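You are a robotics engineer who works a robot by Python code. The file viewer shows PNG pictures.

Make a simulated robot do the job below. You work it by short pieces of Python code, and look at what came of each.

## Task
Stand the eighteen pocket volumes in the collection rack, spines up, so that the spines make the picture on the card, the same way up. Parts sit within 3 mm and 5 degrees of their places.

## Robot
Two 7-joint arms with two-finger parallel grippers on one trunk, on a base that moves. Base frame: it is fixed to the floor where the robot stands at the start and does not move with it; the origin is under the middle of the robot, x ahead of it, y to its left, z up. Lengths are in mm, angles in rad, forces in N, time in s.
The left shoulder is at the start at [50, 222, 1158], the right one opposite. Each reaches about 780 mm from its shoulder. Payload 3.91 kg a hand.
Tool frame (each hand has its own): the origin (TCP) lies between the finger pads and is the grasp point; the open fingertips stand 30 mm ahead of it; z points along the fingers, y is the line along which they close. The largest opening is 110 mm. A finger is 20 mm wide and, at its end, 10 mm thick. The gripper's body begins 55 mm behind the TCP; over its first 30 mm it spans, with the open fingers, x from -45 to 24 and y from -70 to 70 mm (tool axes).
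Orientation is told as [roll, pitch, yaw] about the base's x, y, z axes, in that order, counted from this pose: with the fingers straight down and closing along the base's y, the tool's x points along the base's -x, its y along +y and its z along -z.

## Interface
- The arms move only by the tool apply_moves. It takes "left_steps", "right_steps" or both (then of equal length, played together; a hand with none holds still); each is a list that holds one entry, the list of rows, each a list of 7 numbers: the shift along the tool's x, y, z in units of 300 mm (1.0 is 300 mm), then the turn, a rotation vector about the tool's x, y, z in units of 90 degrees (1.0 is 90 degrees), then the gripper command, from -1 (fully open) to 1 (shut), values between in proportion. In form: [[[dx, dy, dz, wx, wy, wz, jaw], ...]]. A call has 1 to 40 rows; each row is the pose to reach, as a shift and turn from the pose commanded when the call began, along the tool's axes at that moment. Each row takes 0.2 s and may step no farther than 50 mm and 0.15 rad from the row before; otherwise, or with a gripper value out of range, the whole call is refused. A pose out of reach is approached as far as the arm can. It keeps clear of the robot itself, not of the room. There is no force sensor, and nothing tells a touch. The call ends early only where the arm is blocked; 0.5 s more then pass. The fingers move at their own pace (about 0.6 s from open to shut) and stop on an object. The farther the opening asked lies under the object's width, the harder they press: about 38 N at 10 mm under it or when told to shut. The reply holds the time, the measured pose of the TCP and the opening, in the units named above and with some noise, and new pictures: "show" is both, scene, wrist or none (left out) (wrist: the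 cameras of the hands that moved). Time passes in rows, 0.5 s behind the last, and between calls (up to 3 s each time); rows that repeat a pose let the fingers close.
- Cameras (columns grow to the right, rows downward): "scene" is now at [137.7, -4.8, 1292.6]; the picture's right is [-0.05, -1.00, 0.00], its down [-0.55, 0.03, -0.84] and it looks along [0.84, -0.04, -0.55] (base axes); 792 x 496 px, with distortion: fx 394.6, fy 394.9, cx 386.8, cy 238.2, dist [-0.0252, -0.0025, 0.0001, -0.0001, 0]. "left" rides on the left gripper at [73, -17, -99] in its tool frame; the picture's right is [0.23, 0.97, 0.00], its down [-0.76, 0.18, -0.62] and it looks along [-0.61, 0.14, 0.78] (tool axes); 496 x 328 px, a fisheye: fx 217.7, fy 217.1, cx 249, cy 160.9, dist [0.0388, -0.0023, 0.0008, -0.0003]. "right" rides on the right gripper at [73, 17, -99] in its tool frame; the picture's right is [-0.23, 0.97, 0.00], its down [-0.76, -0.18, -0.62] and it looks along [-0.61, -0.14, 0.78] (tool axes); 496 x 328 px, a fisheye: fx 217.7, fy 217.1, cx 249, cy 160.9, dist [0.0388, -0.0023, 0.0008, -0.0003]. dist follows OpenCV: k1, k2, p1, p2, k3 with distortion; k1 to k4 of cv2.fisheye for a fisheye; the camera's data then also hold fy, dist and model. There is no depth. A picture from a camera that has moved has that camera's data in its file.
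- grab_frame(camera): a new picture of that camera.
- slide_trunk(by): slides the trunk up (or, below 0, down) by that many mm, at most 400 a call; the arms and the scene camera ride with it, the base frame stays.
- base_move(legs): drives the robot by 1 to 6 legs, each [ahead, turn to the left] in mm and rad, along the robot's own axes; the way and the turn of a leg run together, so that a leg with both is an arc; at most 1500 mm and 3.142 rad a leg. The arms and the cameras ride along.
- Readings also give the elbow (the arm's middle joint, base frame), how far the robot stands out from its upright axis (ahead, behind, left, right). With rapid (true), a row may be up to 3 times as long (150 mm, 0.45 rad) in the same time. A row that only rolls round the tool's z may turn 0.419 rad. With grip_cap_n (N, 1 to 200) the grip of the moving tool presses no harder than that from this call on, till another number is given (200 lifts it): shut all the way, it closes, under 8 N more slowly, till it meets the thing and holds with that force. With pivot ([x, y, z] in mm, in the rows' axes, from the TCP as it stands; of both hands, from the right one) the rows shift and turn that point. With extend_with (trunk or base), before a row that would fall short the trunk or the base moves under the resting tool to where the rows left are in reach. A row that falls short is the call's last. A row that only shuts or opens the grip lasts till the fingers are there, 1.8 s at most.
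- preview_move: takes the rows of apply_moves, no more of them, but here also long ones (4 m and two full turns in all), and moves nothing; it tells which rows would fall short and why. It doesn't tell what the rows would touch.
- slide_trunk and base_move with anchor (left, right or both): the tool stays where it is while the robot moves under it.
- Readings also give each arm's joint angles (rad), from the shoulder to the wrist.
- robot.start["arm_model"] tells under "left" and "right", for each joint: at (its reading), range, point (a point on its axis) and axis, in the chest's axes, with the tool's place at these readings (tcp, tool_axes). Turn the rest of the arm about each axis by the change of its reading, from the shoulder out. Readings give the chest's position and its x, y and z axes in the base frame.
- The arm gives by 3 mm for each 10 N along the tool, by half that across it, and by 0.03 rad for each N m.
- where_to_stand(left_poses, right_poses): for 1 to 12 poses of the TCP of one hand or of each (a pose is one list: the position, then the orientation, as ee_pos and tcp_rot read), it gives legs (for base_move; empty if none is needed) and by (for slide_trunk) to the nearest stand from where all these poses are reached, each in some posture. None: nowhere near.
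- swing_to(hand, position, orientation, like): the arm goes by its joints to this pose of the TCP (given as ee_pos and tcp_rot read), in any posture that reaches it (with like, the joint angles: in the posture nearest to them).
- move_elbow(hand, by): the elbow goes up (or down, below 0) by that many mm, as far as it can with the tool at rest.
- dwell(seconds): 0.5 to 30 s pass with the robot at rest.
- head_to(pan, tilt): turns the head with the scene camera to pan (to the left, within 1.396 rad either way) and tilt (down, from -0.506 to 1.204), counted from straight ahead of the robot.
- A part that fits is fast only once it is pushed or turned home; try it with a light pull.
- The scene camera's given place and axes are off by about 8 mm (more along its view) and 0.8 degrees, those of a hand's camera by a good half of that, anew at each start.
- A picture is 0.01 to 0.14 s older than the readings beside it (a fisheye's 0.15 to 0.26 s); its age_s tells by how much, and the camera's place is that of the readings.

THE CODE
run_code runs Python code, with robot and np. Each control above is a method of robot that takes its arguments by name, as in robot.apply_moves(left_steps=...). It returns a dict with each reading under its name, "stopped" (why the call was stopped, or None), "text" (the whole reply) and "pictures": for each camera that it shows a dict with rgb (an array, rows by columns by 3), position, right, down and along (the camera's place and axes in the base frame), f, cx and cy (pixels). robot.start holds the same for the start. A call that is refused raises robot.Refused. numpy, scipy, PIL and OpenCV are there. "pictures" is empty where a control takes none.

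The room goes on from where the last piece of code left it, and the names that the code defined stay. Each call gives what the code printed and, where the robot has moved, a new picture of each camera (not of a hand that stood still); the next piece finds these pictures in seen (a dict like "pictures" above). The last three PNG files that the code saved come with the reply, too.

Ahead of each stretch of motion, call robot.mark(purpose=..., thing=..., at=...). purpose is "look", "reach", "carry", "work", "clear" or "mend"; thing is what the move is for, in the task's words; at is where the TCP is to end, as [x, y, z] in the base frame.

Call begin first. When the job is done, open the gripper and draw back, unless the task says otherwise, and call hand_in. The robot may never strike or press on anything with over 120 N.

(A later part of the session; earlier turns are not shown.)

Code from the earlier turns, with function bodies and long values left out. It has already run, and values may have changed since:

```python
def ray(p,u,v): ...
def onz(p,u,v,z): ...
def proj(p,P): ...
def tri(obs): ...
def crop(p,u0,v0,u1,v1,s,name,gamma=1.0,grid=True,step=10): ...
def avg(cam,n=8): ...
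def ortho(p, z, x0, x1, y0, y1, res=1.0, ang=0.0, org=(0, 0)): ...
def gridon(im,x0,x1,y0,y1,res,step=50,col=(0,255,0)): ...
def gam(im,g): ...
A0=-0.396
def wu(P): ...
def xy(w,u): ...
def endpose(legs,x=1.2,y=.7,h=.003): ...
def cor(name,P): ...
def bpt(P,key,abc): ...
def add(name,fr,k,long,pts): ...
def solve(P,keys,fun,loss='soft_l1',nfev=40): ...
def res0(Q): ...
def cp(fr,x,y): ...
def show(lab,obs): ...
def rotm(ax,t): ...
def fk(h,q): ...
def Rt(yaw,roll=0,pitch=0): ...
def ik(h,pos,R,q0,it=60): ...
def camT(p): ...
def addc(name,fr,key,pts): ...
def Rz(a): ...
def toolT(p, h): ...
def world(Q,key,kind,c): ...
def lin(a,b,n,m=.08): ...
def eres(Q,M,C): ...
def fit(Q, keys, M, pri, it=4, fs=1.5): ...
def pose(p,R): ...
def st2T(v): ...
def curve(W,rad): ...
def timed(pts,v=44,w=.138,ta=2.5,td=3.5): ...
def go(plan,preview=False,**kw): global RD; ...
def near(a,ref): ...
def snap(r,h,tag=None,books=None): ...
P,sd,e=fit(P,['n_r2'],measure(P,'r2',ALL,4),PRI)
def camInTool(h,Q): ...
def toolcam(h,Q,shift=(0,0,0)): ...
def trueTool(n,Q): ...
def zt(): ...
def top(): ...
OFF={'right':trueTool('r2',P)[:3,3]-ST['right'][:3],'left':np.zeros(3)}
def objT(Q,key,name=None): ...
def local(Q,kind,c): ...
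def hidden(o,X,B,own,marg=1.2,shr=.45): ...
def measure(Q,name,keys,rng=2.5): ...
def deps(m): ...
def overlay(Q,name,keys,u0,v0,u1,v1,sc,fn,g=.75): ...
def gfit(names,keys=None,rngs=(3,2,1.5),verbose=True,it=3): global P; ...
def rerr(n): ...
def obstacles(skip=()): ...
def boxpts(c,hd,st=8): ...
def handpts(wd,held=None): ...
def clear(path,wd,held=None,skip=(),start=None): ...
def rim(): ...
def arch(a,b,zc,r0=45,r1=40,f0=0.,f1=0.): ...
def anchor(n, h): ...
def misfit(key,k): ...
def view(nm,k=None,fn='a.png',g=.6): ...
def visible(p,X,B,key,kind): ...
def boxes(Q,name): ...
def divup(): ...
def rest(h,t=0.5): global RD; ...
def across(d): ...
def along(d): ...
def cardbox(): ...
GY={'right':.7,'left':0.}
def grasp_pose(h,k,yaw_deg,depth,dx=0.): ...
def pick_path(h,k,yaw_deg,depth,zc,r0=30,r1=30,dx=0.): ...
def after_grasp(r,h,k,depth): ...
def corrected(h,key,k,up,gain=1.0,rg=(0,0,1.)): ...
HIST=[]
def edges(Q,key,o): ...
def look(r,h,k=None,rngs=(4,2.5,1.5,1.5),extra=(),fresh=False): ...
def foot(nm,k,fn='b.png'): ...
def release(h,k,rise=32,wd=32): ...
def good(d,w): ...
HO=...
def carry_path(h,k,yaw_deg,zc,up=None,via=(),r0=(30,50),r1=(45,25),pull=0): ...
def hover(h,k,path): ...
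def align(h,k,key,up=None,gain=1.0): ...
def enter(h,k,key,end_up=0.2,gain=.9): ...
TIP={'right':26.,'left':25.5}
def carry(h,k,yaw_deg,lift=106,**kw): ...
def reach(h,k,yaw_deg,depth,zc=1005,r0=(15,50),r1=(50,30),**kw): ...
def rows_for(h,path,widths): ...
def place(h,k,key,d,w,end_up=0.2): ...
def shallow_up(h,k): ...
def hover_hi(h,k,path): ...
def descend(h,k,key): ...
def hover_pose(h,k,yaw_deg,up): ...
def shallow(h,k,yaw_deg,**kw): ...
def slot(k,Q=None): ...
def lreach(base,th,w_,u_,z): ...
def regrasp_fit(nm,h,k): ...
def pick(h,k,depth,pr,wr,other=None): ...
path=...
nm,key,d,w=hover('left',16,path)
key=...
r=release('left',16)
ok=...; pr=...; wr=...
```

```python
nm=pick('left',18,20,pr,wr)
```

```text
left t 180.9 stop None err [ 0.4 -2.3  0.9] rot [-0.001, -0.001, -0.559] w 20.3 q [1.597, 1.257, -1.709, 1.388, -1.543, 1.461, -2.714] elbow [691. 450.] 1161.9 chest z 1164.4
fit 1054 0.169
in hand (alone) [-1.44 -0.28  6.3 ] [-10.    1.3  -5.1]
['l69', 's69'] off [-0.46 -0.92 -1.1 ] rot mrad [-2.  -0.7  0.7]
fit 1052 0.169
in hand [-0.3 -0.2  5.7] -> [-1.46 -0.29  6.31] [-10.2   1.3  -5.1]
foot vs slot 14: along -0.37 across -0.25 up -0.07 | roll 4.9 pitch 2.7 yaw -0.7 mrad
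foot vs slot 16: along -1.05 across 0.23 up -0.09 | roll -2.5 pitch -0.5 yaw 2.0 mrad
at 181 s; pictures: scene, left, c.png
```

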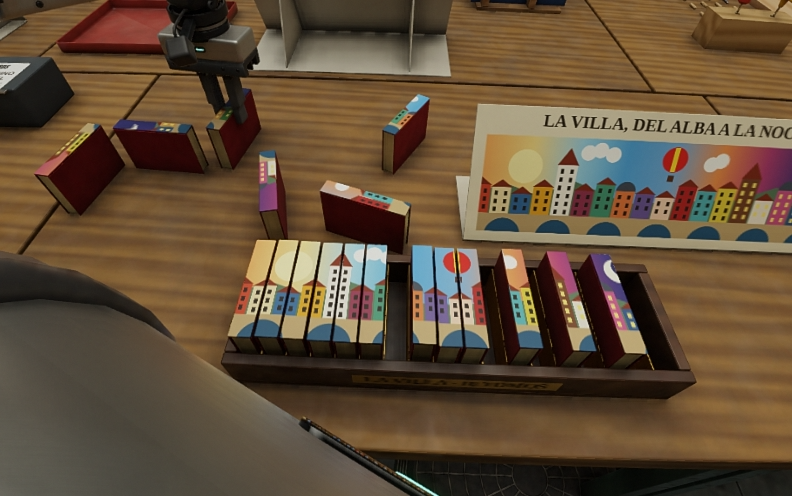

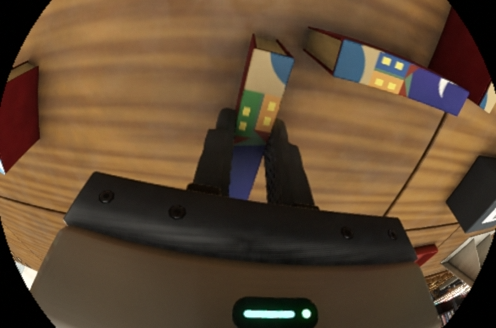

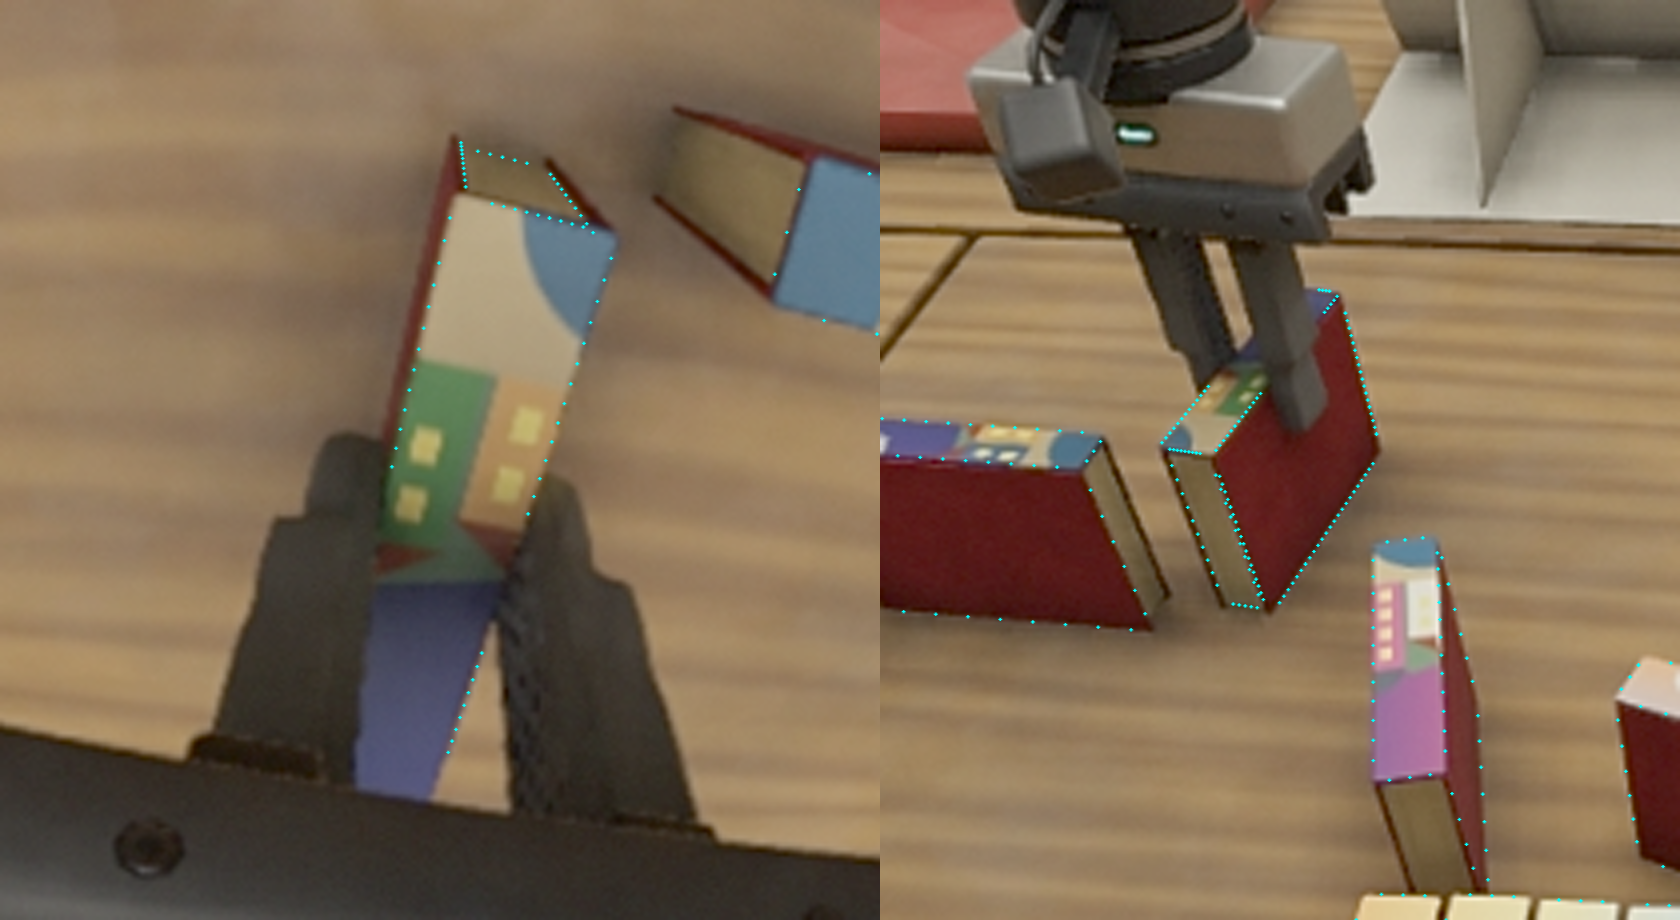

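```python
P['g18'][3:]*=.5
HO['left',0]=(np.array([-.3,.1,-1.4]),HO['left',0][1])
path,ok=carry('left',18,0,r0=(22,40),r1=(35,20))
print(np.c_[[wu(p[:3]) for p in path],path[:,2]].round())
```

```text
clear 20b17 20b17 20b17 33 38 32 32 32 32 32 32 21car 14car 23k12 23k12 24k14 23k16 22k16 22rac 8rac 3rac
21 every row is in reach
[[ 938.  308.  953.]
 [ 938.  308.  978.]
 [ 938.  308. 1018.]
 [ 927.  290. 1049.]
 [ 905.  254. 1050.]
 [ 883.  217. 1050.]
 [ 861.  181. 1050.]
 [ 839.  145. 1050.]
 [ 817.  108. 1050.]
 [ 795.   72. 1050.]
 [ 773.   36. 1050.]
 [ 752.   -1. 1050.]
 [ 730.  -37. 1050.]
 [ 708.  -73. 1050.]
 [ 686. -110. 1050.]
 [ 664. -146. 1050.]
 [ 642. -181. 1050.]
 [ 627. -206. 1039.]
 [ 626. -208. 1015.]
 [ 626. -208. 1001.]
 [ 626. -208.  996.]]
at 181 s; pictures: scene
```

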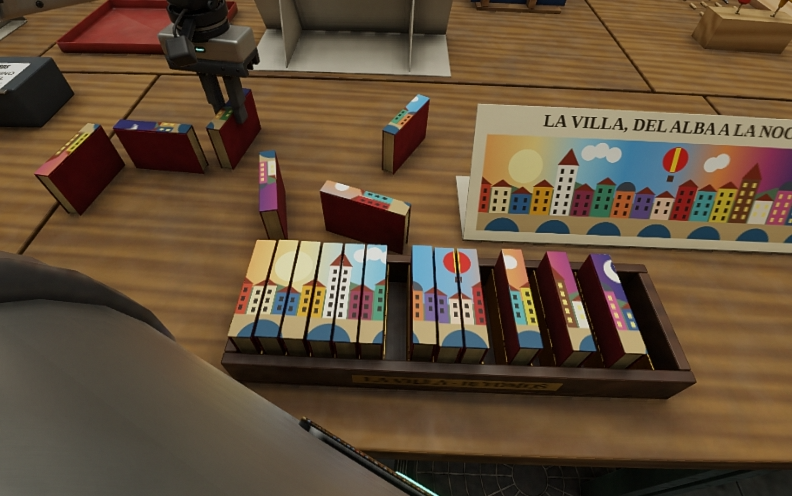

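```python
path,ok=carry('left',18,0,r0=(22,40),r1=(35,20),via=[(718,-15,.65)])
if ok: nm,key,d,w=hover('left',18,path)
```

```text
clear 20b17 20b17 20b17 33 37 32 32 32 32 32 31 24k8 24k10 23k12 23k12 23k14 23k16 21k16 22rac 8rac 3rac
21 every row is in reach
left t 185.6 stop None err [-1.  -0.3  1.2] rot [-0.005, 0.0, -0.398] w 20.3 q [1.721, -0.126, -1.658, 1.332, -1.4, 1.499, -1.237] elbow [702.  71.] 1202.0 chest z 1160.6
t 186.1 [-1.1 -0.2  1.1] [-0.003, 0.003, -0.4] [1.721, -0.126, -1.658, 1.332, -1.4, 1.499, -1.237]
fit 1324 0.173
in hand (alone) [-1.34 -0.15  6.01] [-1.   6.5 -3.3]
['l70', 's70'] off [-2.39  0.17 -0.13] rot mrad [ 1.9  3.2 -2.2]
foot vs slot 18: along -2.94 across 0.01 up 44.36 | roll -2.7 pitch 9.7 yaw 1.1 mrad
at 186 s; pictures: scene, left, a.png, b.png
```

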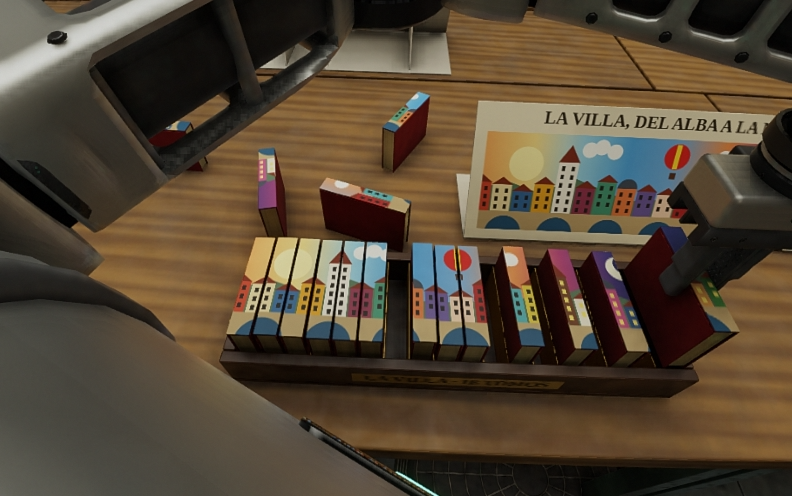

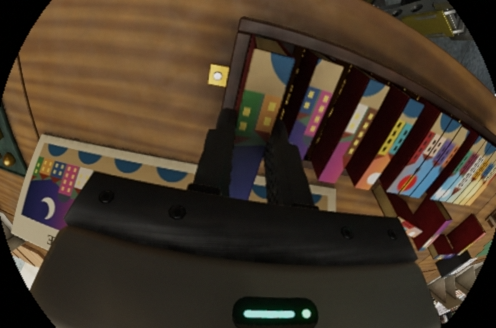

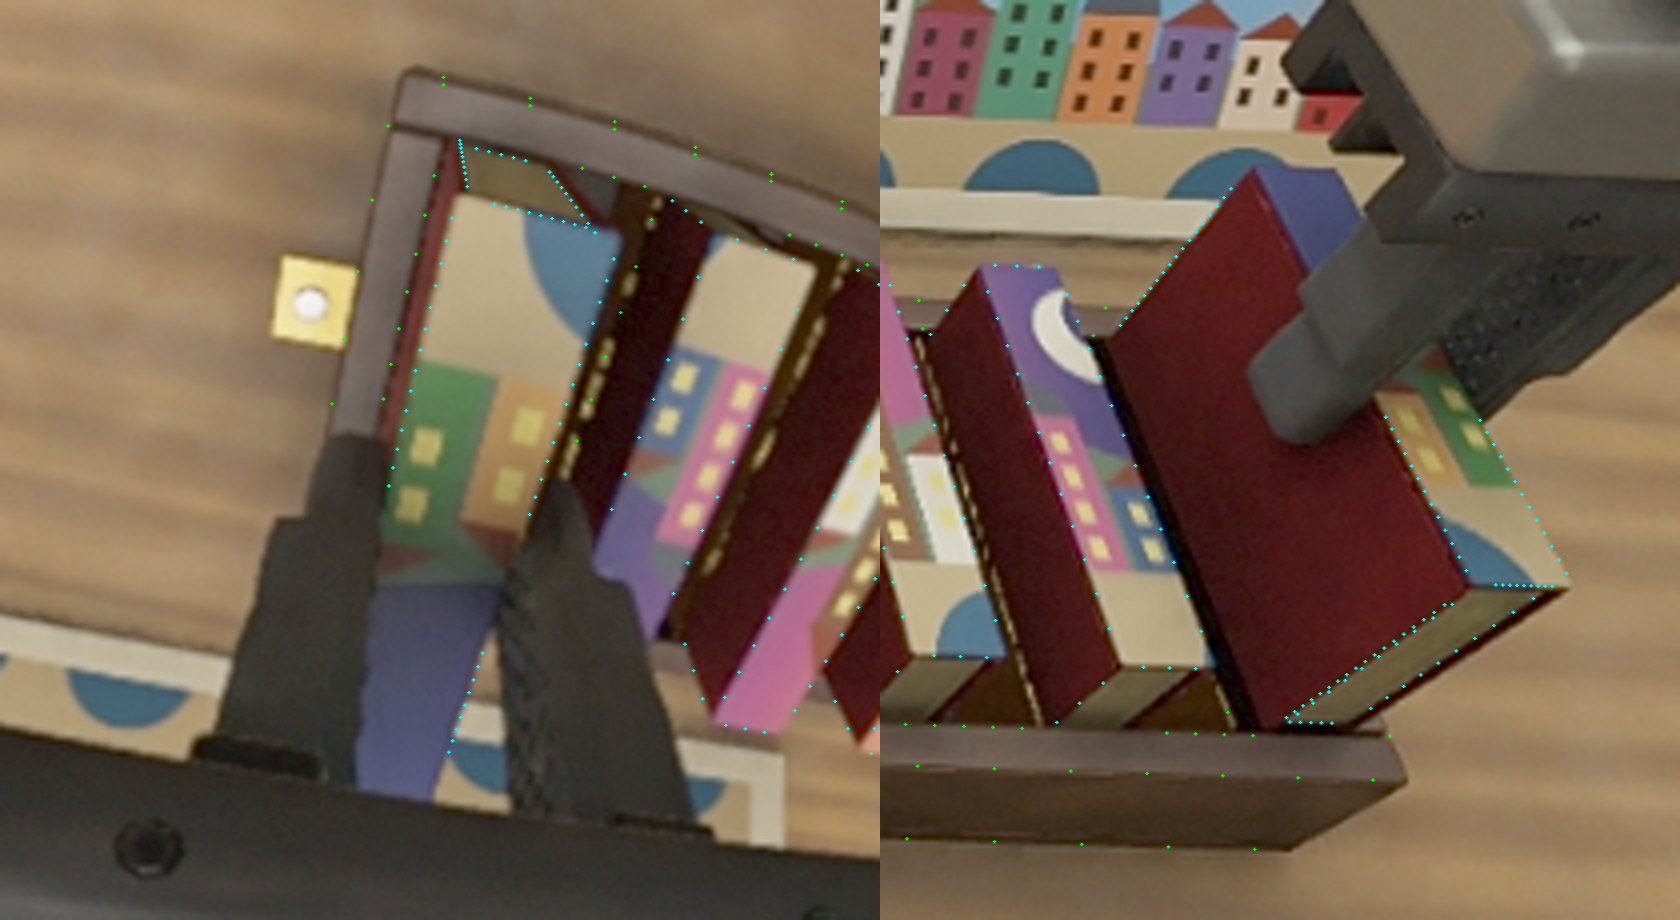

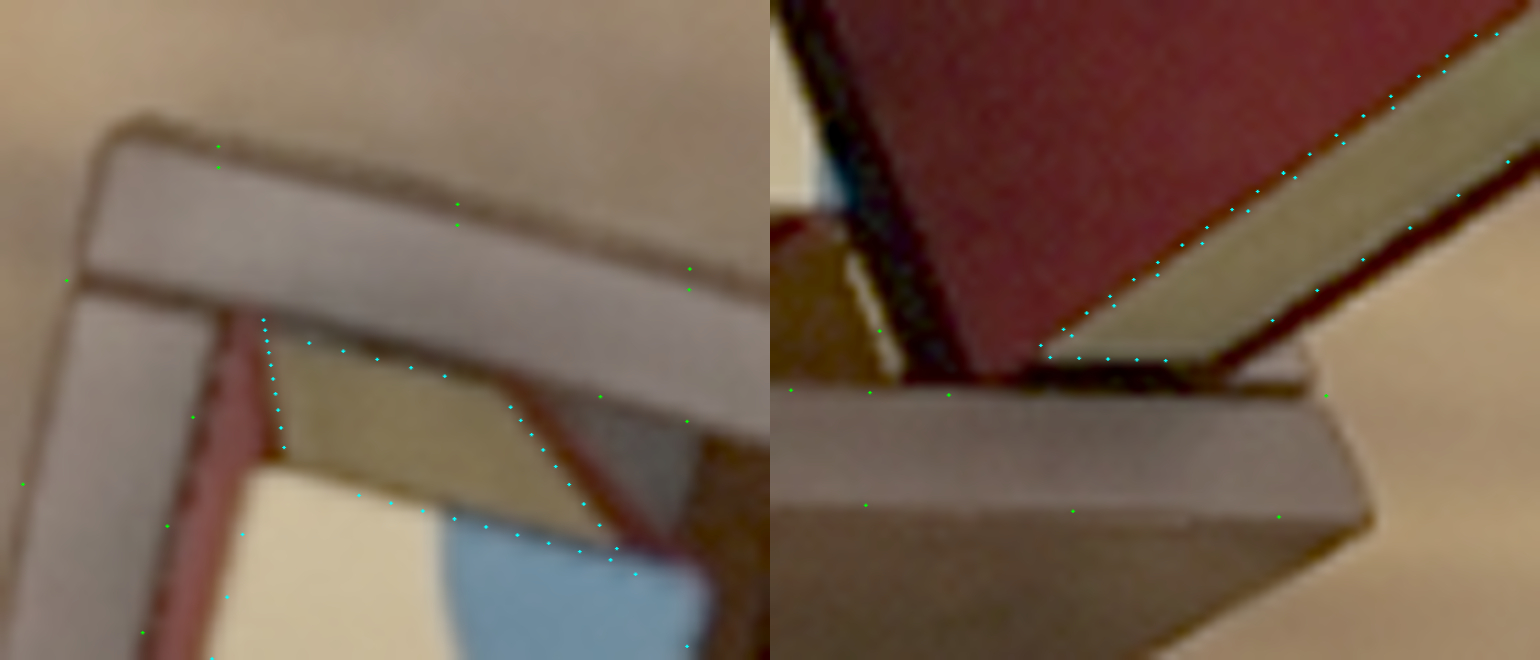

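```python
nm,key,ok=place('left',18,key,d,w,-0.3)
```

```text
foot vs slot 18: along -2.94 across 0.01 up 44.36 | roll -2.7 pitch 9.7 yaw 1.1 mrad
left t 186.7 stop None err [ 0.1 -0.7  2.2] rot [-0.004, 0.001, -0.396] w 20.3 q [1.714, -0.12, -1.665, 1.33, -1.405, 1.494, -1.244] elbow [703.  70.] 1199.3 chest z 1160.6
t 187.2 [-0.  -0.8  2. ] [-0.004, 0.001, -0.396] [1.714, -0.12, -1.665, 1.33, -1.407, 1.494, -1.244]
fit 1323 0.176
in hand (alone) [-1.37 -0.13  6.08] [-2.5  5.6 -3.8]
fit 2653 0.175
in hand (all)   [-1.35 -0.14  6.04] [-1.5  6.  -3.6]
['l71', 's71'] off [-1.48  0.78 -0.11] rot mrad [ 1.9  4.1 -1.4]
foot vs slot 18: along 0.44 across 0.66 up 39.79 | roll -2.2 pitch 10.1 yaw 1.1 mrad
foot vs slot 18: along 0.44 across 0.66 up 39.79 | roll -2.2 pitch 10.1 yaw 1.1 mrad
left t 188.3 stop None err [-0.7 -0.4  0.8] rot [-0.006, 0.002, -0.403] w 20.3 q [1.698, -0.124, -1.677, 1.332, -1.419, 1.477, -1.244] elbow [704.  72.] 1192.8 chest z 1160.6
fit 1280 0.181
in hand (alone) [-1.47  0.02  6.64] [-0.3  7.1 -5.4]
['l72', 's72'] off [-2.12  0.02 -0.03] rot mrad [ 3.7  1.1 -3.4]
foot vs slot 18: along -0.29 across -0.45 up 30.28 | roll -1.6 pitch 8.2 yaw -0.3 mrad
left t 189.5 stop None err [-0.5  0.1  0.5] rot [-0.006, 0.0, -0.403] w 20.3 q [1.669, -0.134, -1.752, 1.328, -1.431, 1.401, -1.243] elbow [703.  68.] 1186.3 chest z 1161.9
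fit 1134 0.174
in hand (alone) [-1.42 -0.11  6.37] [-3.4  9.1 -5.2]
['l73', 's73'] off [-2.38  0.25  0.05] rot mrad [-1.7  2.7 -3.2]
foot vs slot 18: along -0.80 across -0.42 up -0.46 | roll -2.9 pitch 11.8 yaw -0.2 mrad
OK
at 189 s; pictures: scene, left, a.png
```

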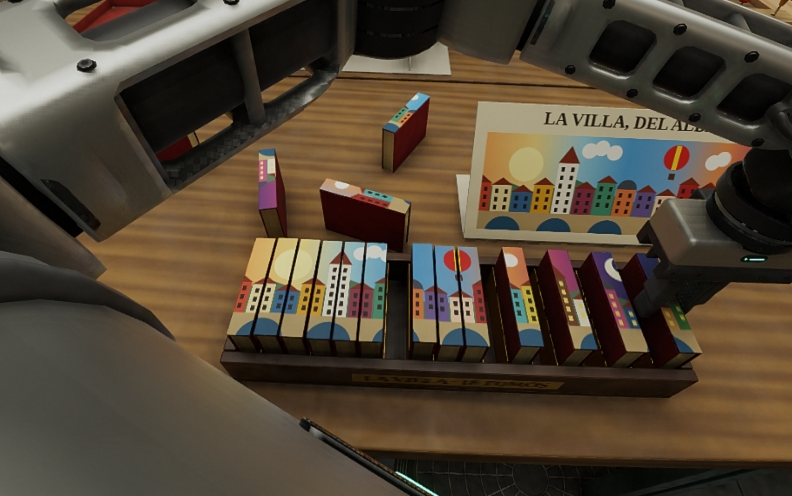

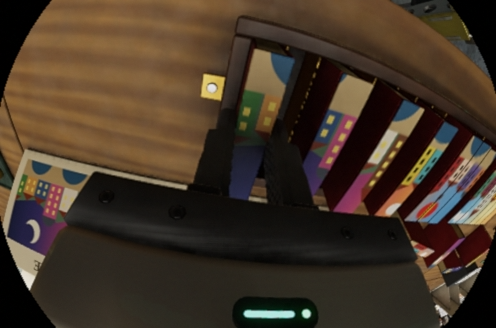

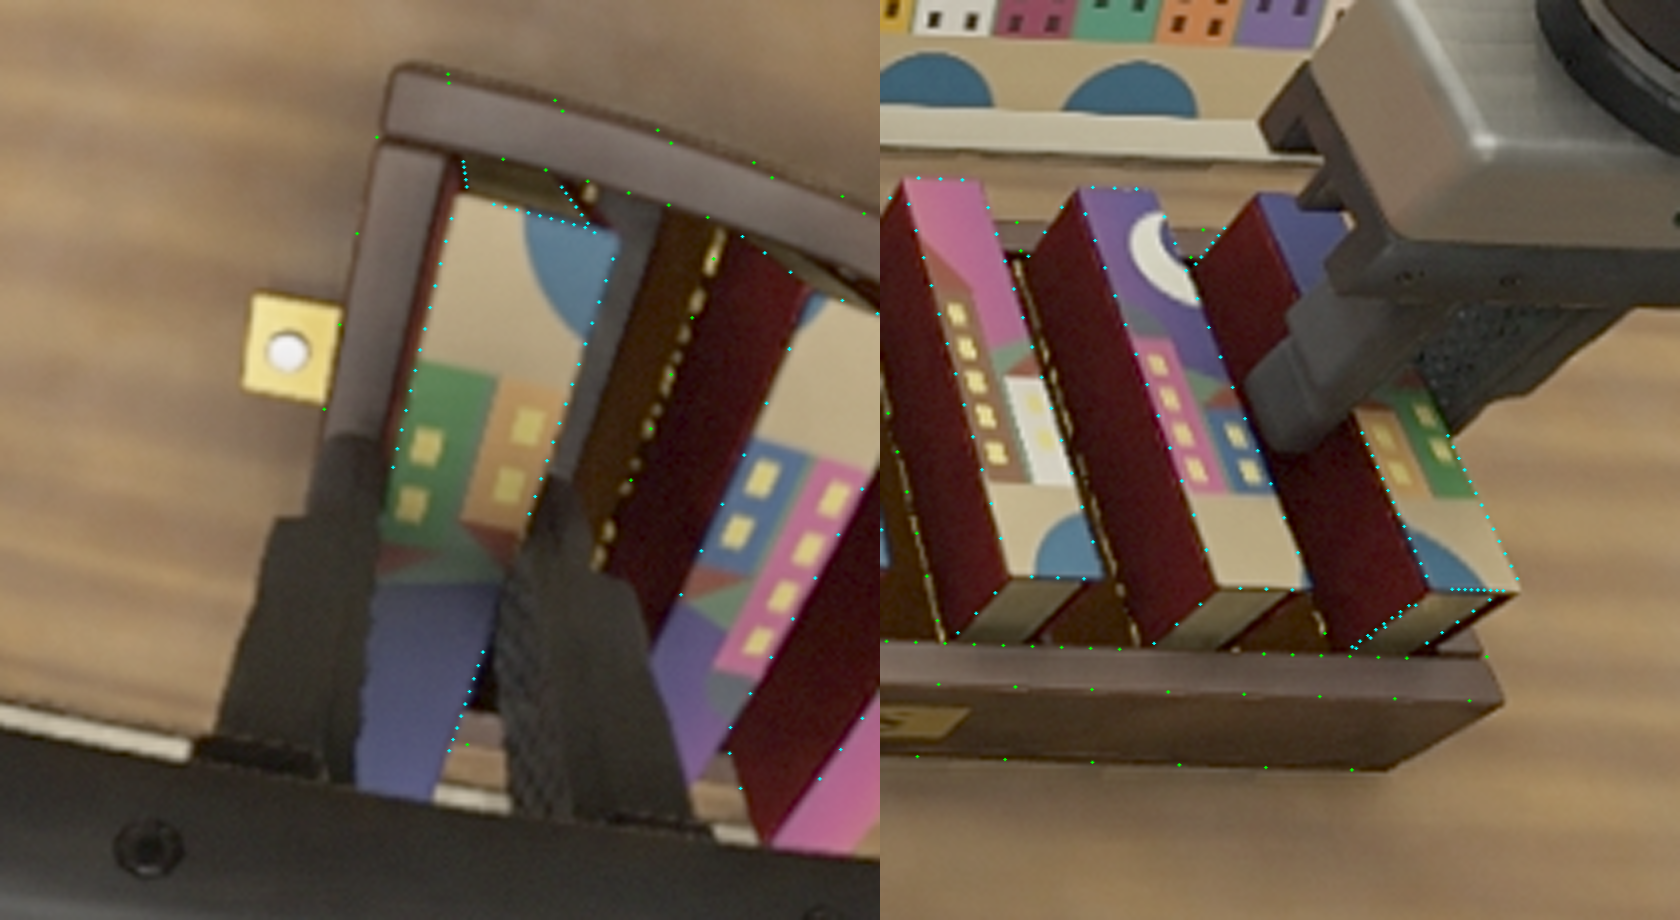

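```python
r=release('left',18)
pr,wr,ok=reach('left',15,14,12,zc=1006)
print(np.c_[[wu(p[:3]) for p in pr],pr[:,2],np.degrees(pr[:,3]-A0)].round())
```

```text
left t 190.7 stop None err [ 0.2 -1.8  0.3] rot [0.001, 0.0, -0.404] w 32.2 q [1.719, -0.134, -1.703, 1.316, -1.388, 1.463, -1.257] elbow [698.  65.] 1203.7 chest z 1161.9
clear 15k18 24k18 31 32 32 32 33 39 41 41 41 38 39 36 34 34 47
17 every row is in reach
[[ 628. -208.  992.   -0.]
 [ 636. -189. 1004.    0.]
 [ 650. -152. 1006.    2.]
 [ 664. -112. 1006.    3.]
 [ 679.  -73. 1006.    4.]
 [ 694.  -34. 1006.    6.]
 [ 708.    6. 1006.    7.]
 [ 723.   45. 1006.    8.]
 [ 738.   85. 1006.    9.]
 [ 752.  124. 1006.   11.]
 [ 767.  164. 1006.   12.]
 [ 781.  201. 1000.   13.]
 [ 786.  215.  976.   14.]
 [ 786.  215.  958.   14.]
 [ 786.  215.  952.   14.]
 [ 786.  215.  952.   14.]
 [ 786.  215.  952.   14.]]
at 191 s; pictures: scene, left
```

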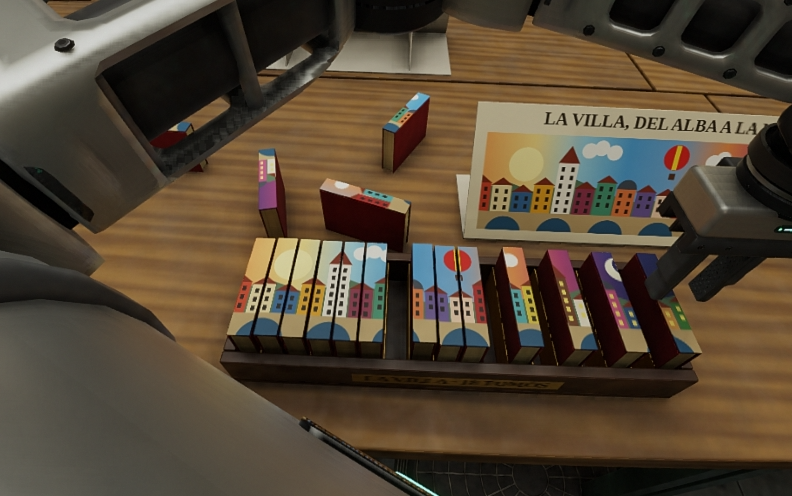

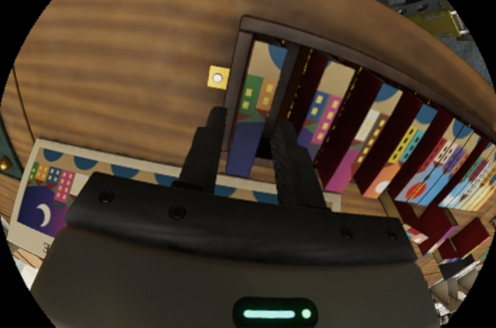

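```python
P['g15']=np.array([0,GY['left'],TIP['left']-12,0,0,0.])
hv=hover_pose('left',15,180,80.5); lo=hover_pose('left',15,180,12)
a=pr[-1].copy(); a[2]+=106
seq=np.vstack([pr[::2],pr[-1],a,[a+(hv-a)*t for t in np.linspace(0,1,9)[1:]],lo])
t=go({'left':(seq,12)},preview=True)['text']; print(t)
if ok and t.startswith('every row'): nm=pick('left',15,12,pr,wr)
```

```text
every row is in reach
left t 194.6 stop None err [ 0.3 -2.6 -1.8] rot [0.001, -0.001, -0.162] w 20.2 q [1.735, 1.365, -1.826, 2.112, -1.592, 1.471, -1.707] elbow [666. 473.] 1170.1 chest z 1162.3
fit 1016 0.156
in hand (alone) [-0.66 -0.38 11.58] [-20.4   4.3   0.6]
['l74', 's74'] off [-0.17 -2.66 -3.42] rot mrad [-0.4  1.3 -5.8]
fit 1019 0.157
in hand [-0.33 -0.2  11.38] -> [-0.64 -0.39 11.43] [-20.3   3.8   0.8]
foot vs slot 16: along -1.03 across 0.08 up -0.09 | roll -3.5 pitch -0.9 yaw 1.2 mrad
foot vs slot 18: along -0.26 across 0.21 up -0.09 | roll 5.8 pitch 3.1 yaw -3.4 mrad
at 195 s; pictures: scene, left, c.png
```

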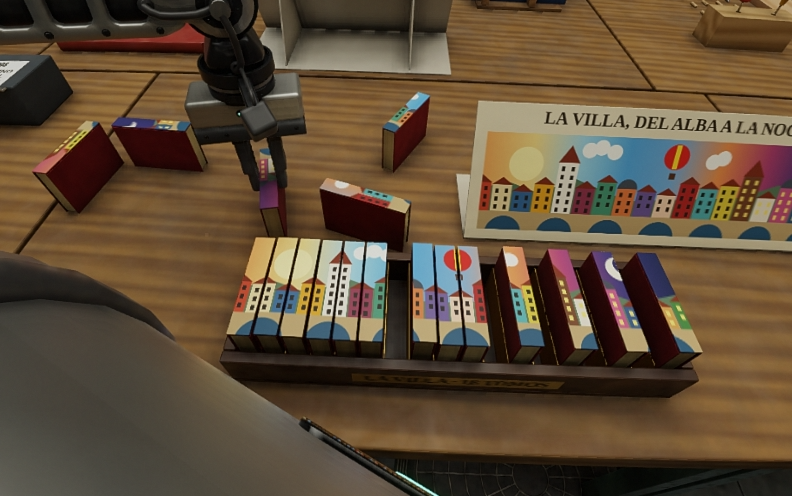

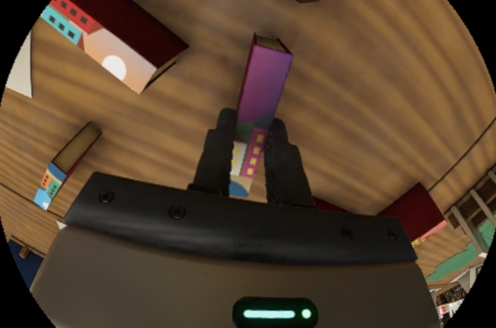

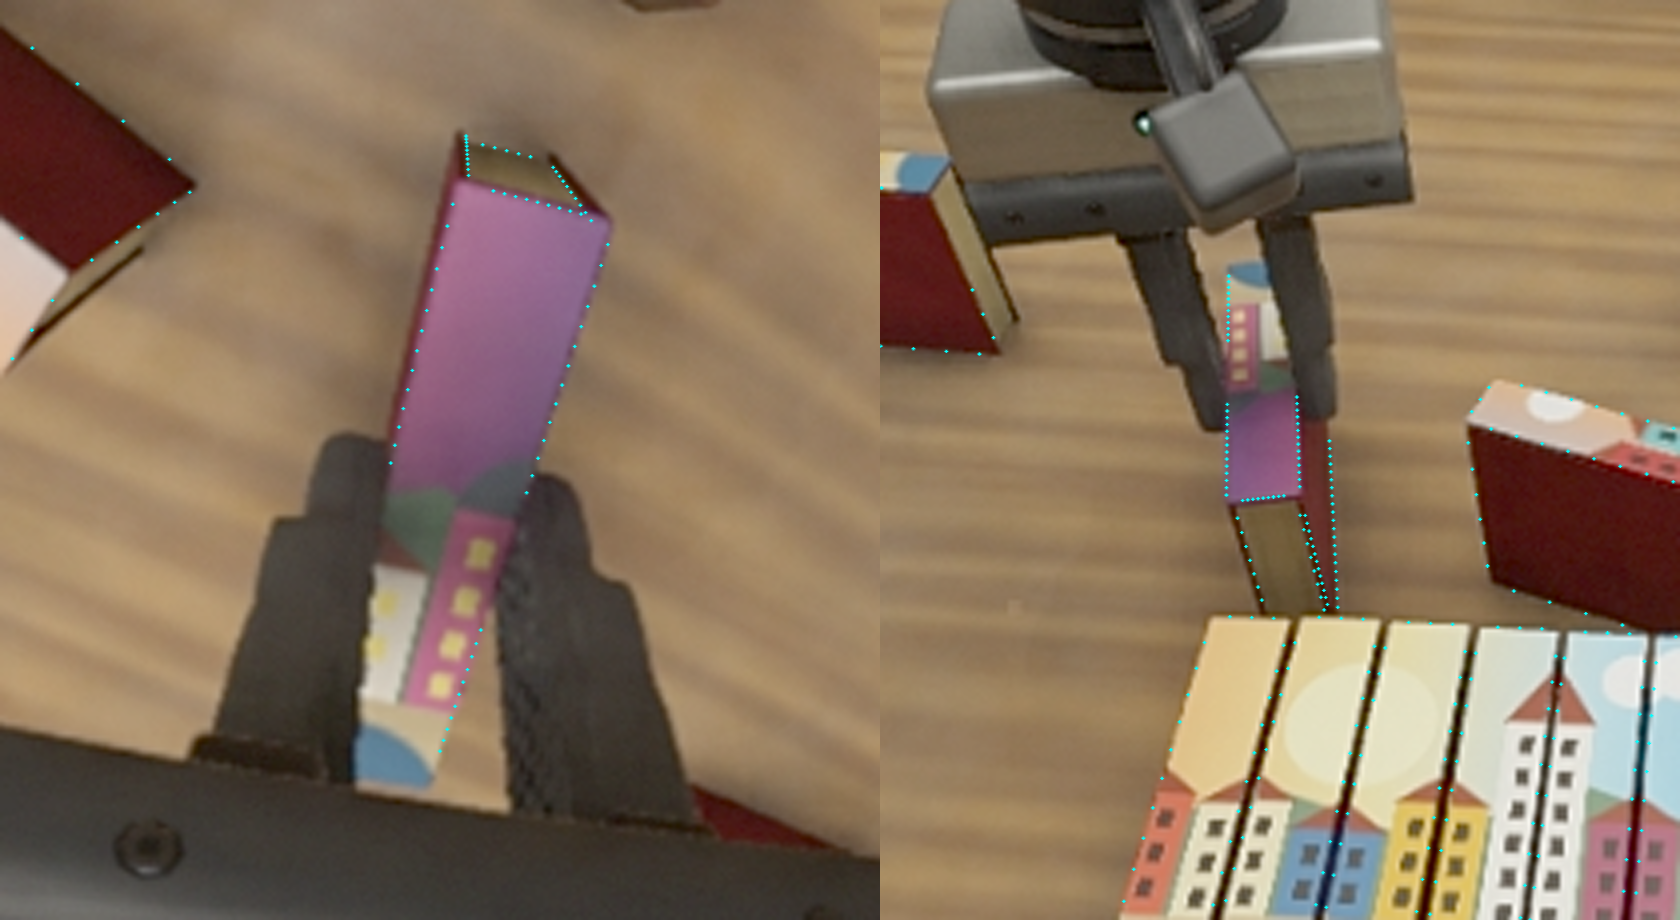

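```python
P['g15'][3:]*=.6
path,ok=carry('left',15,180,up=80.5,r0=(22,40),r1=(35,18))
print(np.c_[[wu(p[:3]) for p in path],path[:,2],np.degrees(path[:,3]-A0)].round())
for h_,k_,d0,w0,g_,d_,w_ in HIST[-14:]: print(h_,k_,d0.round(1),(w0*1e3).round(),g_,d_.round(1),(w_*1e3).round())
```

```text
clear 37 37 38 48 47 42 41 41 41 40 39 38 38 34 33 32 32 32 32 32 32 32 32 30 24k14 12k14 7k14
27 every row is in reach
[[ 786.  215.  961.   14.]
 [ 786.  215.  987.   14.]
 [ 786.  215. 1029.   14.]
 [ 782.  205. 1059.   18.]
 [ 774.  188. 1064.   26.]
 [ 767.  172. 1064.   34.]
 [ 759.  155. 1064.   42.]
 [ 752.  138. 1064.   50.]
 [ 744.  121. 1064.   58.]
 [ 737.  105. 1064.   66.]
 [ 729.   88. 1064.   74.]
 [ 722.   71. 1064.   81.]
 [ 715.   54. 1064.   89.]
 [ 707.   38. 1064.   97.]
 [ 700.   21. 1064.  105.]
 [ 692.    4. 1064.  113.]
 [ 685.  -13. 1064.  121.]
 [ 677.  -29. 1064.  129.]
 [ 670.  -46. 1064.  137.]
 [ 662.  -63. 1064.  145.]
 [ 655.  -80. 1064.  152.]
 [ 647.  -96. 1064.  160.]
 [ 640. -113. 1064.  168.]
 [ 634. -126. 1062.  174.]
 [ 630. -135. 1056.  178.]
 [ 629. -138. 1044.  180.]
 [ 629. -138. 1039.  180.]]
left 9 [-0.7 -1.  80.9] [-7.  8.  6.] 0.9 [-1.1  0.8 40.1] [ 4. 10. -3.]
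left 9 [-1.1  0.8 40.1] [ 4. 10. -3.] 0.85 [ 0.5 -0.3 32.9] [-5. 10. -1.]
left 3 [ 0.2 -0.2 81.2] [19.  0. -0.] 0.7 [-0.8  0.9 40.3] [ 2. -4. -1.]
left 3 [-0.8  0.9 40.3] [ 2. -4. -1.] 0.85 [ 0.5  0.2 31.7] [ 1. -3.  1.]
left 5 [ 1.8 -0.6 82.9] [-8. -1.  3.] 0.7 [ 0.3  0.2 43.5] [-3.  2.  2.]
left 5 [ 0.3  0.2 43.5] [-3.  2.  2.] 0.85 [-0.   0.2 30.9] [ 1. -0.  4.]
left 1 [ 0.5  0.3 79.3] [-1. -2.  4.] 0.7 [-0.8  0.5 41.3] [-1. -0.  3.]
left 1 [-0.8  0.5 41.3] [-1. -0.  3.] 0.85 [ 0.1 -0.5 31.8] [ 6.  0. -5.]
left 14 [ 0.1  1.9 42.3] [-1.  1. -1.] 0.85 [-0.2 -0.4 39.4] [-2.  1.  0.]
left 14 [-0.2 -0.4 39.4] [-2.  1.  0.] 0.85 [-0.6 -0.4 32.5] [-8. -4.  1.]
left 16 [ 0.2 -2.5 42. ] [-17.  -2.  -0.] 0.85 [ 0.3 -0.6 40.2] [-18.  -4.  -1.]
left 16 [ 0.3 -0.6 40.2] [-18.  -4.  -1.] 0.85 [ 0.1  0.2 33.3] [-28. -10.  -1.]
left 18 [-2.9  0.  44.4] [-3. 10.  1.] 0.85 [ 0.4  0.7 39.8] [-2. 10.  1.]
left 18 [ 0.4  0.7 39.8] [-2. 10.  1.] 0.85 [-0.3 -0.4 30.3] [-2.  8. -0.]
at 195 s; pictures: scene
```

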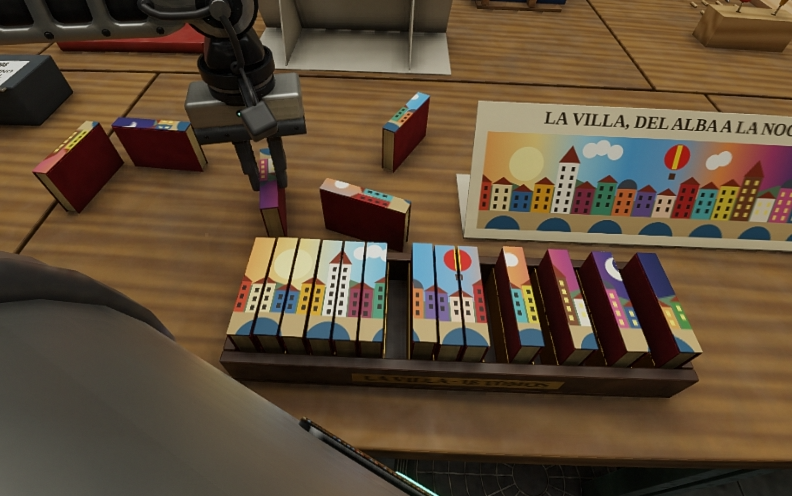

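```python
ok=shallow('left',15,180); print(ok)
```

```text
clear 37 37 38 48 47 42 41 41 41 40 39 38 38 34 33 32 32 32 32 32 32 32 32 30 24k14 12k14 7k14
27 every row is in reach
left t 200.5 stop None err [ 0.  -1.3  1.3] rot [-0.005, 0.004, 2.74] w 20.2 q [2.051, 0.061, -1.852, 1.649, -1.098, 1.319, 1.913] elbow [705. 128.] 1295.2 chest z 1163.7
fit 1237 0.187
in hand (alone) [-0.12  0.06 13.31] [-14.8  -7.8  -5.7]
['l75', 's75'] off [-0.88  0.04  0.75] rot mrad [-2.5  0.5 -5.7]
foot vs slot 15: along -0.23 across -1.10 up 80.57 | roll -6.4 pitch 4.2 yaw 2.4 mrad
foot vs slot 15: along -0.23 across -1.10 up 80.57 | roll -6.4 pitch 4.2 yaw 2.4 mrad
left t 201.7 stop None err [-0.3 -0.4 -0.1] rot [-0.016, 0.002, 2.74] w 20.2 q [1.986, 0.04, -1.913, 1.662, -1.159, 1.253, 1.934] elbow [711. 123.] 1276.2 chest z 1163.7
t 202.2 [-0.4 -0.3  0.1] [-0.016, 0.002, 2.74] [1.988, 0.04, -1.911, 1.662, -1.159, 1.255, 1.932]
fit 1155 0.174
in hand (alone) [ 0.17 -0.19 11.81] [-9.5 -7.6 -3.8]
['l76', 's76'] off [-0.3  -0.01 -0.12] rot mrad [-0.3  2.9 -5. ]
foot vs slot 15: along 0.59 across 0.45 up 41.63 | roll 5.0 pitch 6.5 yaw -0.4 mrad
foot vs slot 15: along 0.59 across 0.45 up 41.63 | roll 5.0 pitch 6.5 yaw -0.4 mrad
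left t 203.2 stop None err [-0.9 -1.  -0.2] rot [-0.016, 0.002, 2.74] w 20.2 q [1.969, 0.031, -1.93, 1.667, -1.178, 1.23, 1.946] elbow [711. 118.] 1272.6 chest z 1163.7
fit 1115 0.17
in hand (alone) [-0.15  0.19 14.35] [-7.  -4.9 -8.1]
['l77', 's77'] off [-0.79  0.4   0.46] rot mrad [ 0.6  3.2 -5.2]
foot vs slot 15: along -0.52 across 0.39 up 28.85 | roll 8.4 pitch 4.0 yaw 4.1 mrad
left t 204.1 stop None err [ 1.1 -1.1 -0.2] rot [-0.008, 0.004, 2.741] w 20.2 q [1.944, 0.03, -1.953, 1.676, -1.21, 1.197, 1.957] elbow [712. 117.] 1263.0 chest z 1163.7
fit 1082 0.172
in hand (alone) [-0.02 -0.01 13.81] [-2.5 -7.  -3.7]
['l78', 's78'] off [-0.49  0.21  1.26] rot mrad [-4.1  3.9 -3.1]
foot vs slot 15: along -0.17 across 0.20 up 15.07 | roll 3.2 pitch 6.9 yaw 0.6 mrad
OK
True
at 204 s; pictures: scene, left, b.png, a.png
```

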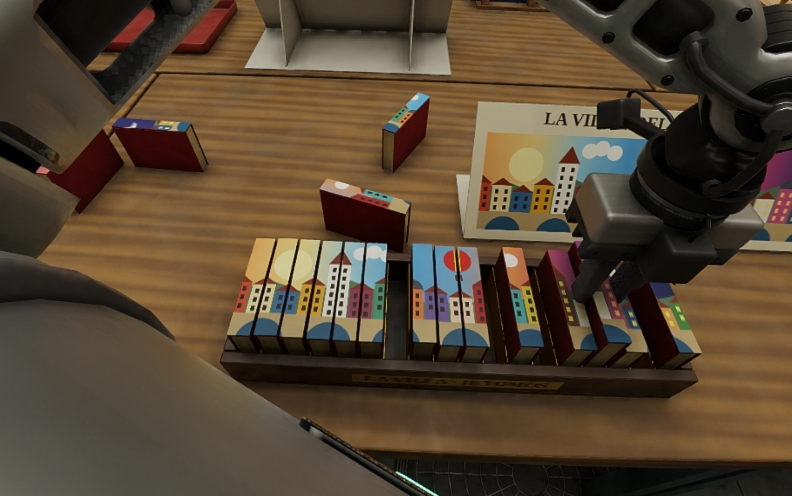

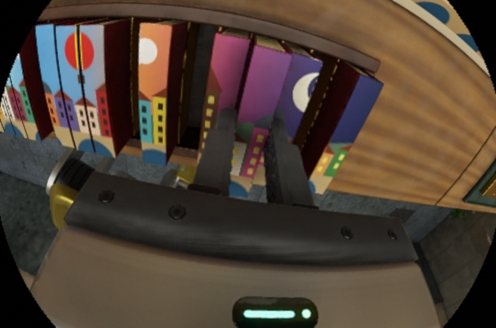

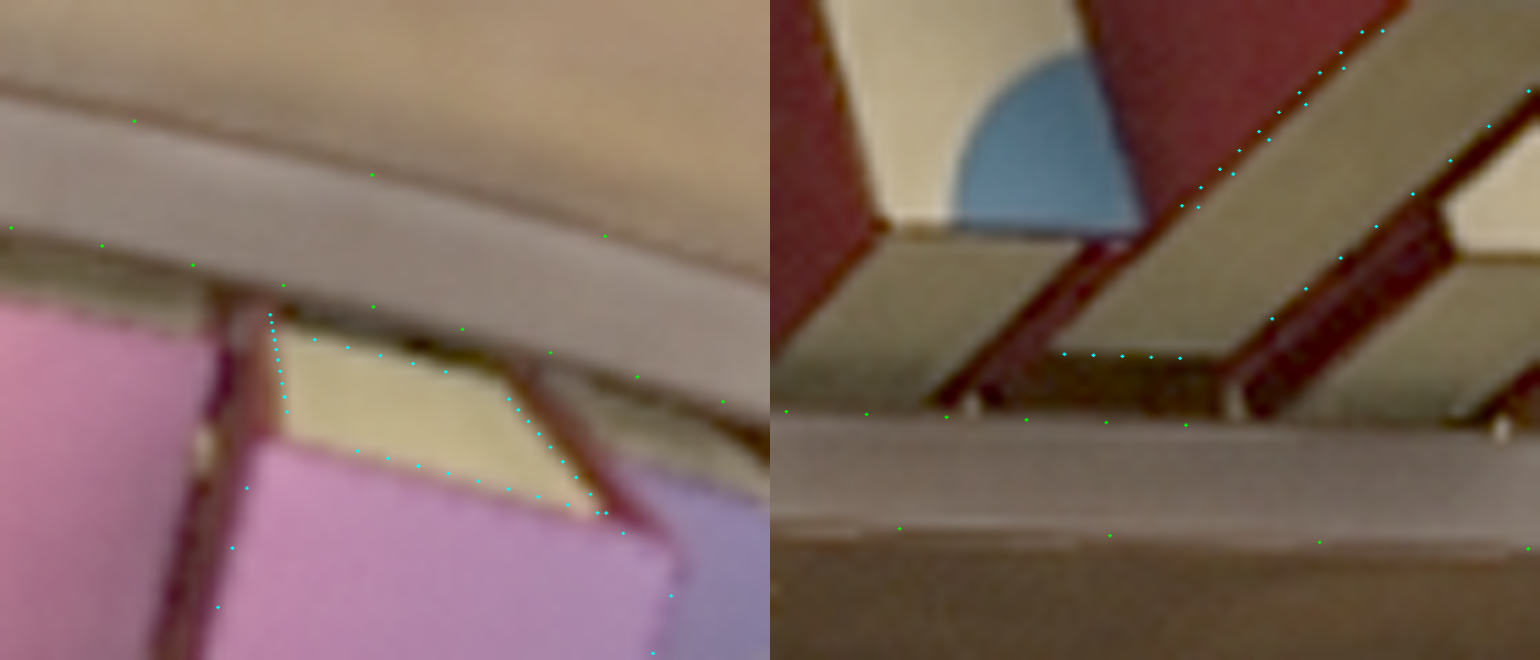

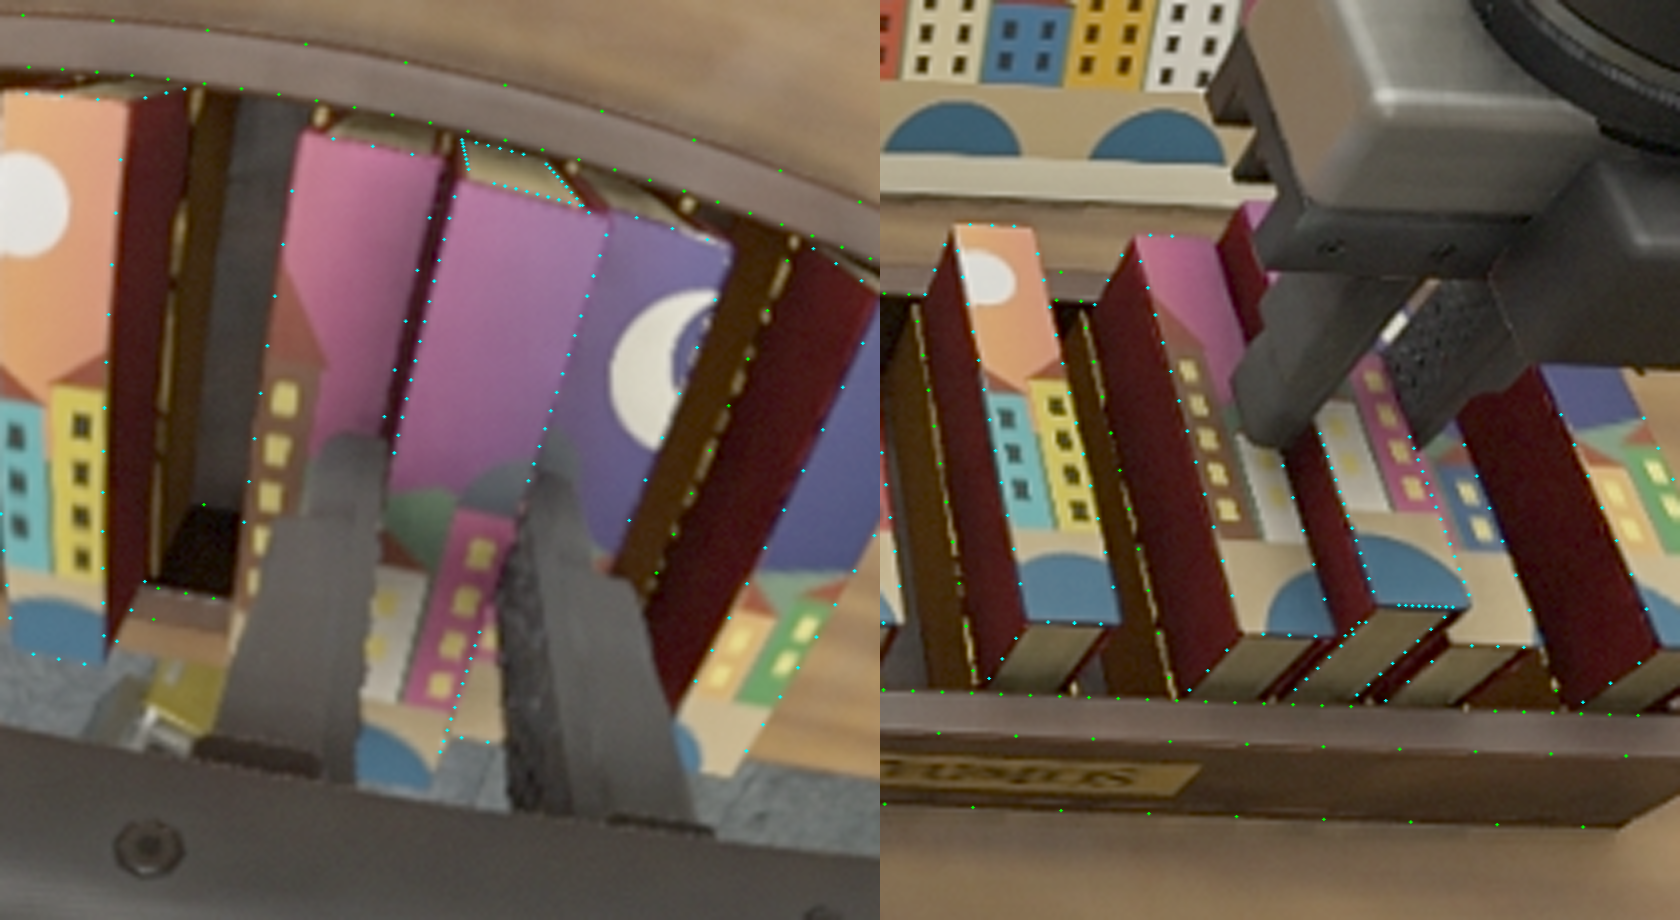

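```python
r=release('left',15,rise=16)
pr,wr,ok=reach('left',13,173,12,zc=1006)
print(np.c_[[wu(p[:3]) for p in pr],pr[:,2],np.degrees(pr[:,3]-A0)].round())
```

```text
left t 205.5 stop None err [-0.3 -2.2 -1.1] rot [0.001, 0.005, 2.74] w 32.4 q [1.97, 0.042, -1.927, 1.677, -1.189, 1.218, 1.95] elbow [714. 123.] 1271.8 chest z 1163.6
clear 19k14 27 31 32 32 32 32 35 41 49 60 79 91 82 73 65 56 42 41 41 41 42
22 every row is in reach
[[ 629. -135.  997.  180.]
 [ 636. -113. 1005.  180.]
 [ 649.  -75. 1006.  179.]
 [ 662.  -35. 1006.  179.]
 [ 674.    5. 1006.  178.]
 [ 687.   45. 1006.  178.]
 [ 700.   84. 1006.  177.]
 [ 713.  124. 1006.  177.]
 [ 726.  164. 1006.  176.]
 [ 739.  204. 1006.  176.]
 [ 752.  244. 1006.  175.]
 [ 765.  284. 1006.  175.]
 [ 778.  324. 1006.  175.]
 [ 791.  364. 1006.  174.]
 [ 804.  404. 1006.  174.]
 [ 816.  444. 1006.  173.]
 [ 829.  481. 1000.  173.]
 [ 833.  496.  976.  173.]
 [ 833.  496.  958.  173.]
 [ 833.  496.  952.  173.]
 [ 833.  496.  952.  173.]
 [ 833.  496.  952.  173.]]
at 206 s; pictures: scene, left
```

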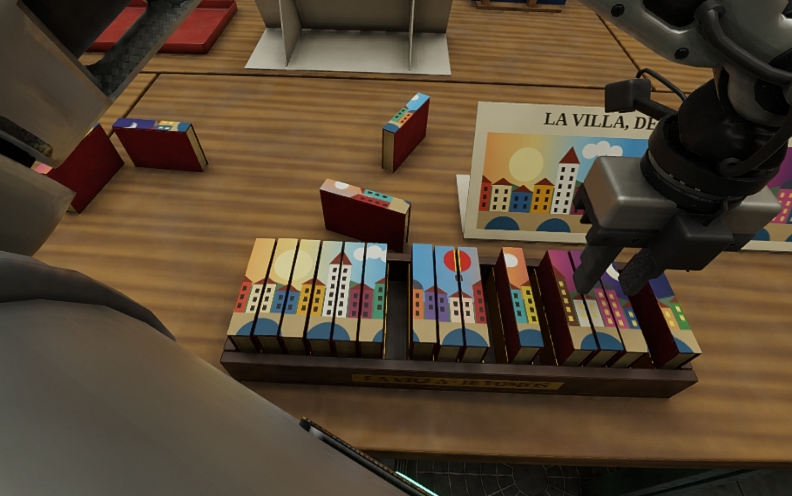

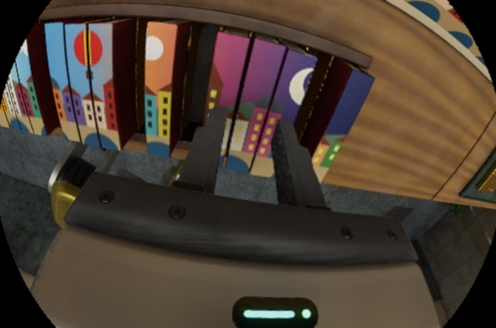

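```python
if ok: nm=pick('left',13,12,pr,wr)
```

```text
left t 210.3 stop None err [ 2.2 -1.8 -0.7] rot [0.003, 0.002, 2.614] w 20.4 q [2.135, 1.854, -2.023, 1.567, -1.719, 1.662, 0.07] elbow [550. 532.] 1116.4 chest z 1160.9
fit 1133 0.158
in hand (alone) [-1.01  0.19 13.91] [19.   0.4 -5.6]
['l79', 's79'] off [ 1.45 -1.17 -1.05] rot mrad [-2.1  0.2 -3.1]
fit 1132 0.159
in hand [-1.63 -0.2  13.75] -> [-1.01  0.2  13.9 ] [18.9  0.3 -5.9]
foot vs slot 18: along -0.24 across 0.45 up -0.08 | roll 8.0 pitch 3.6 yaw -4.1 mrad
foot vs slot 15: along -0.04 across 0.64 up -0.11 | roll 16.8 pitch 7.8 yaw -3.9 mrad
at 210 s; pictures: scene, left, c.png
```

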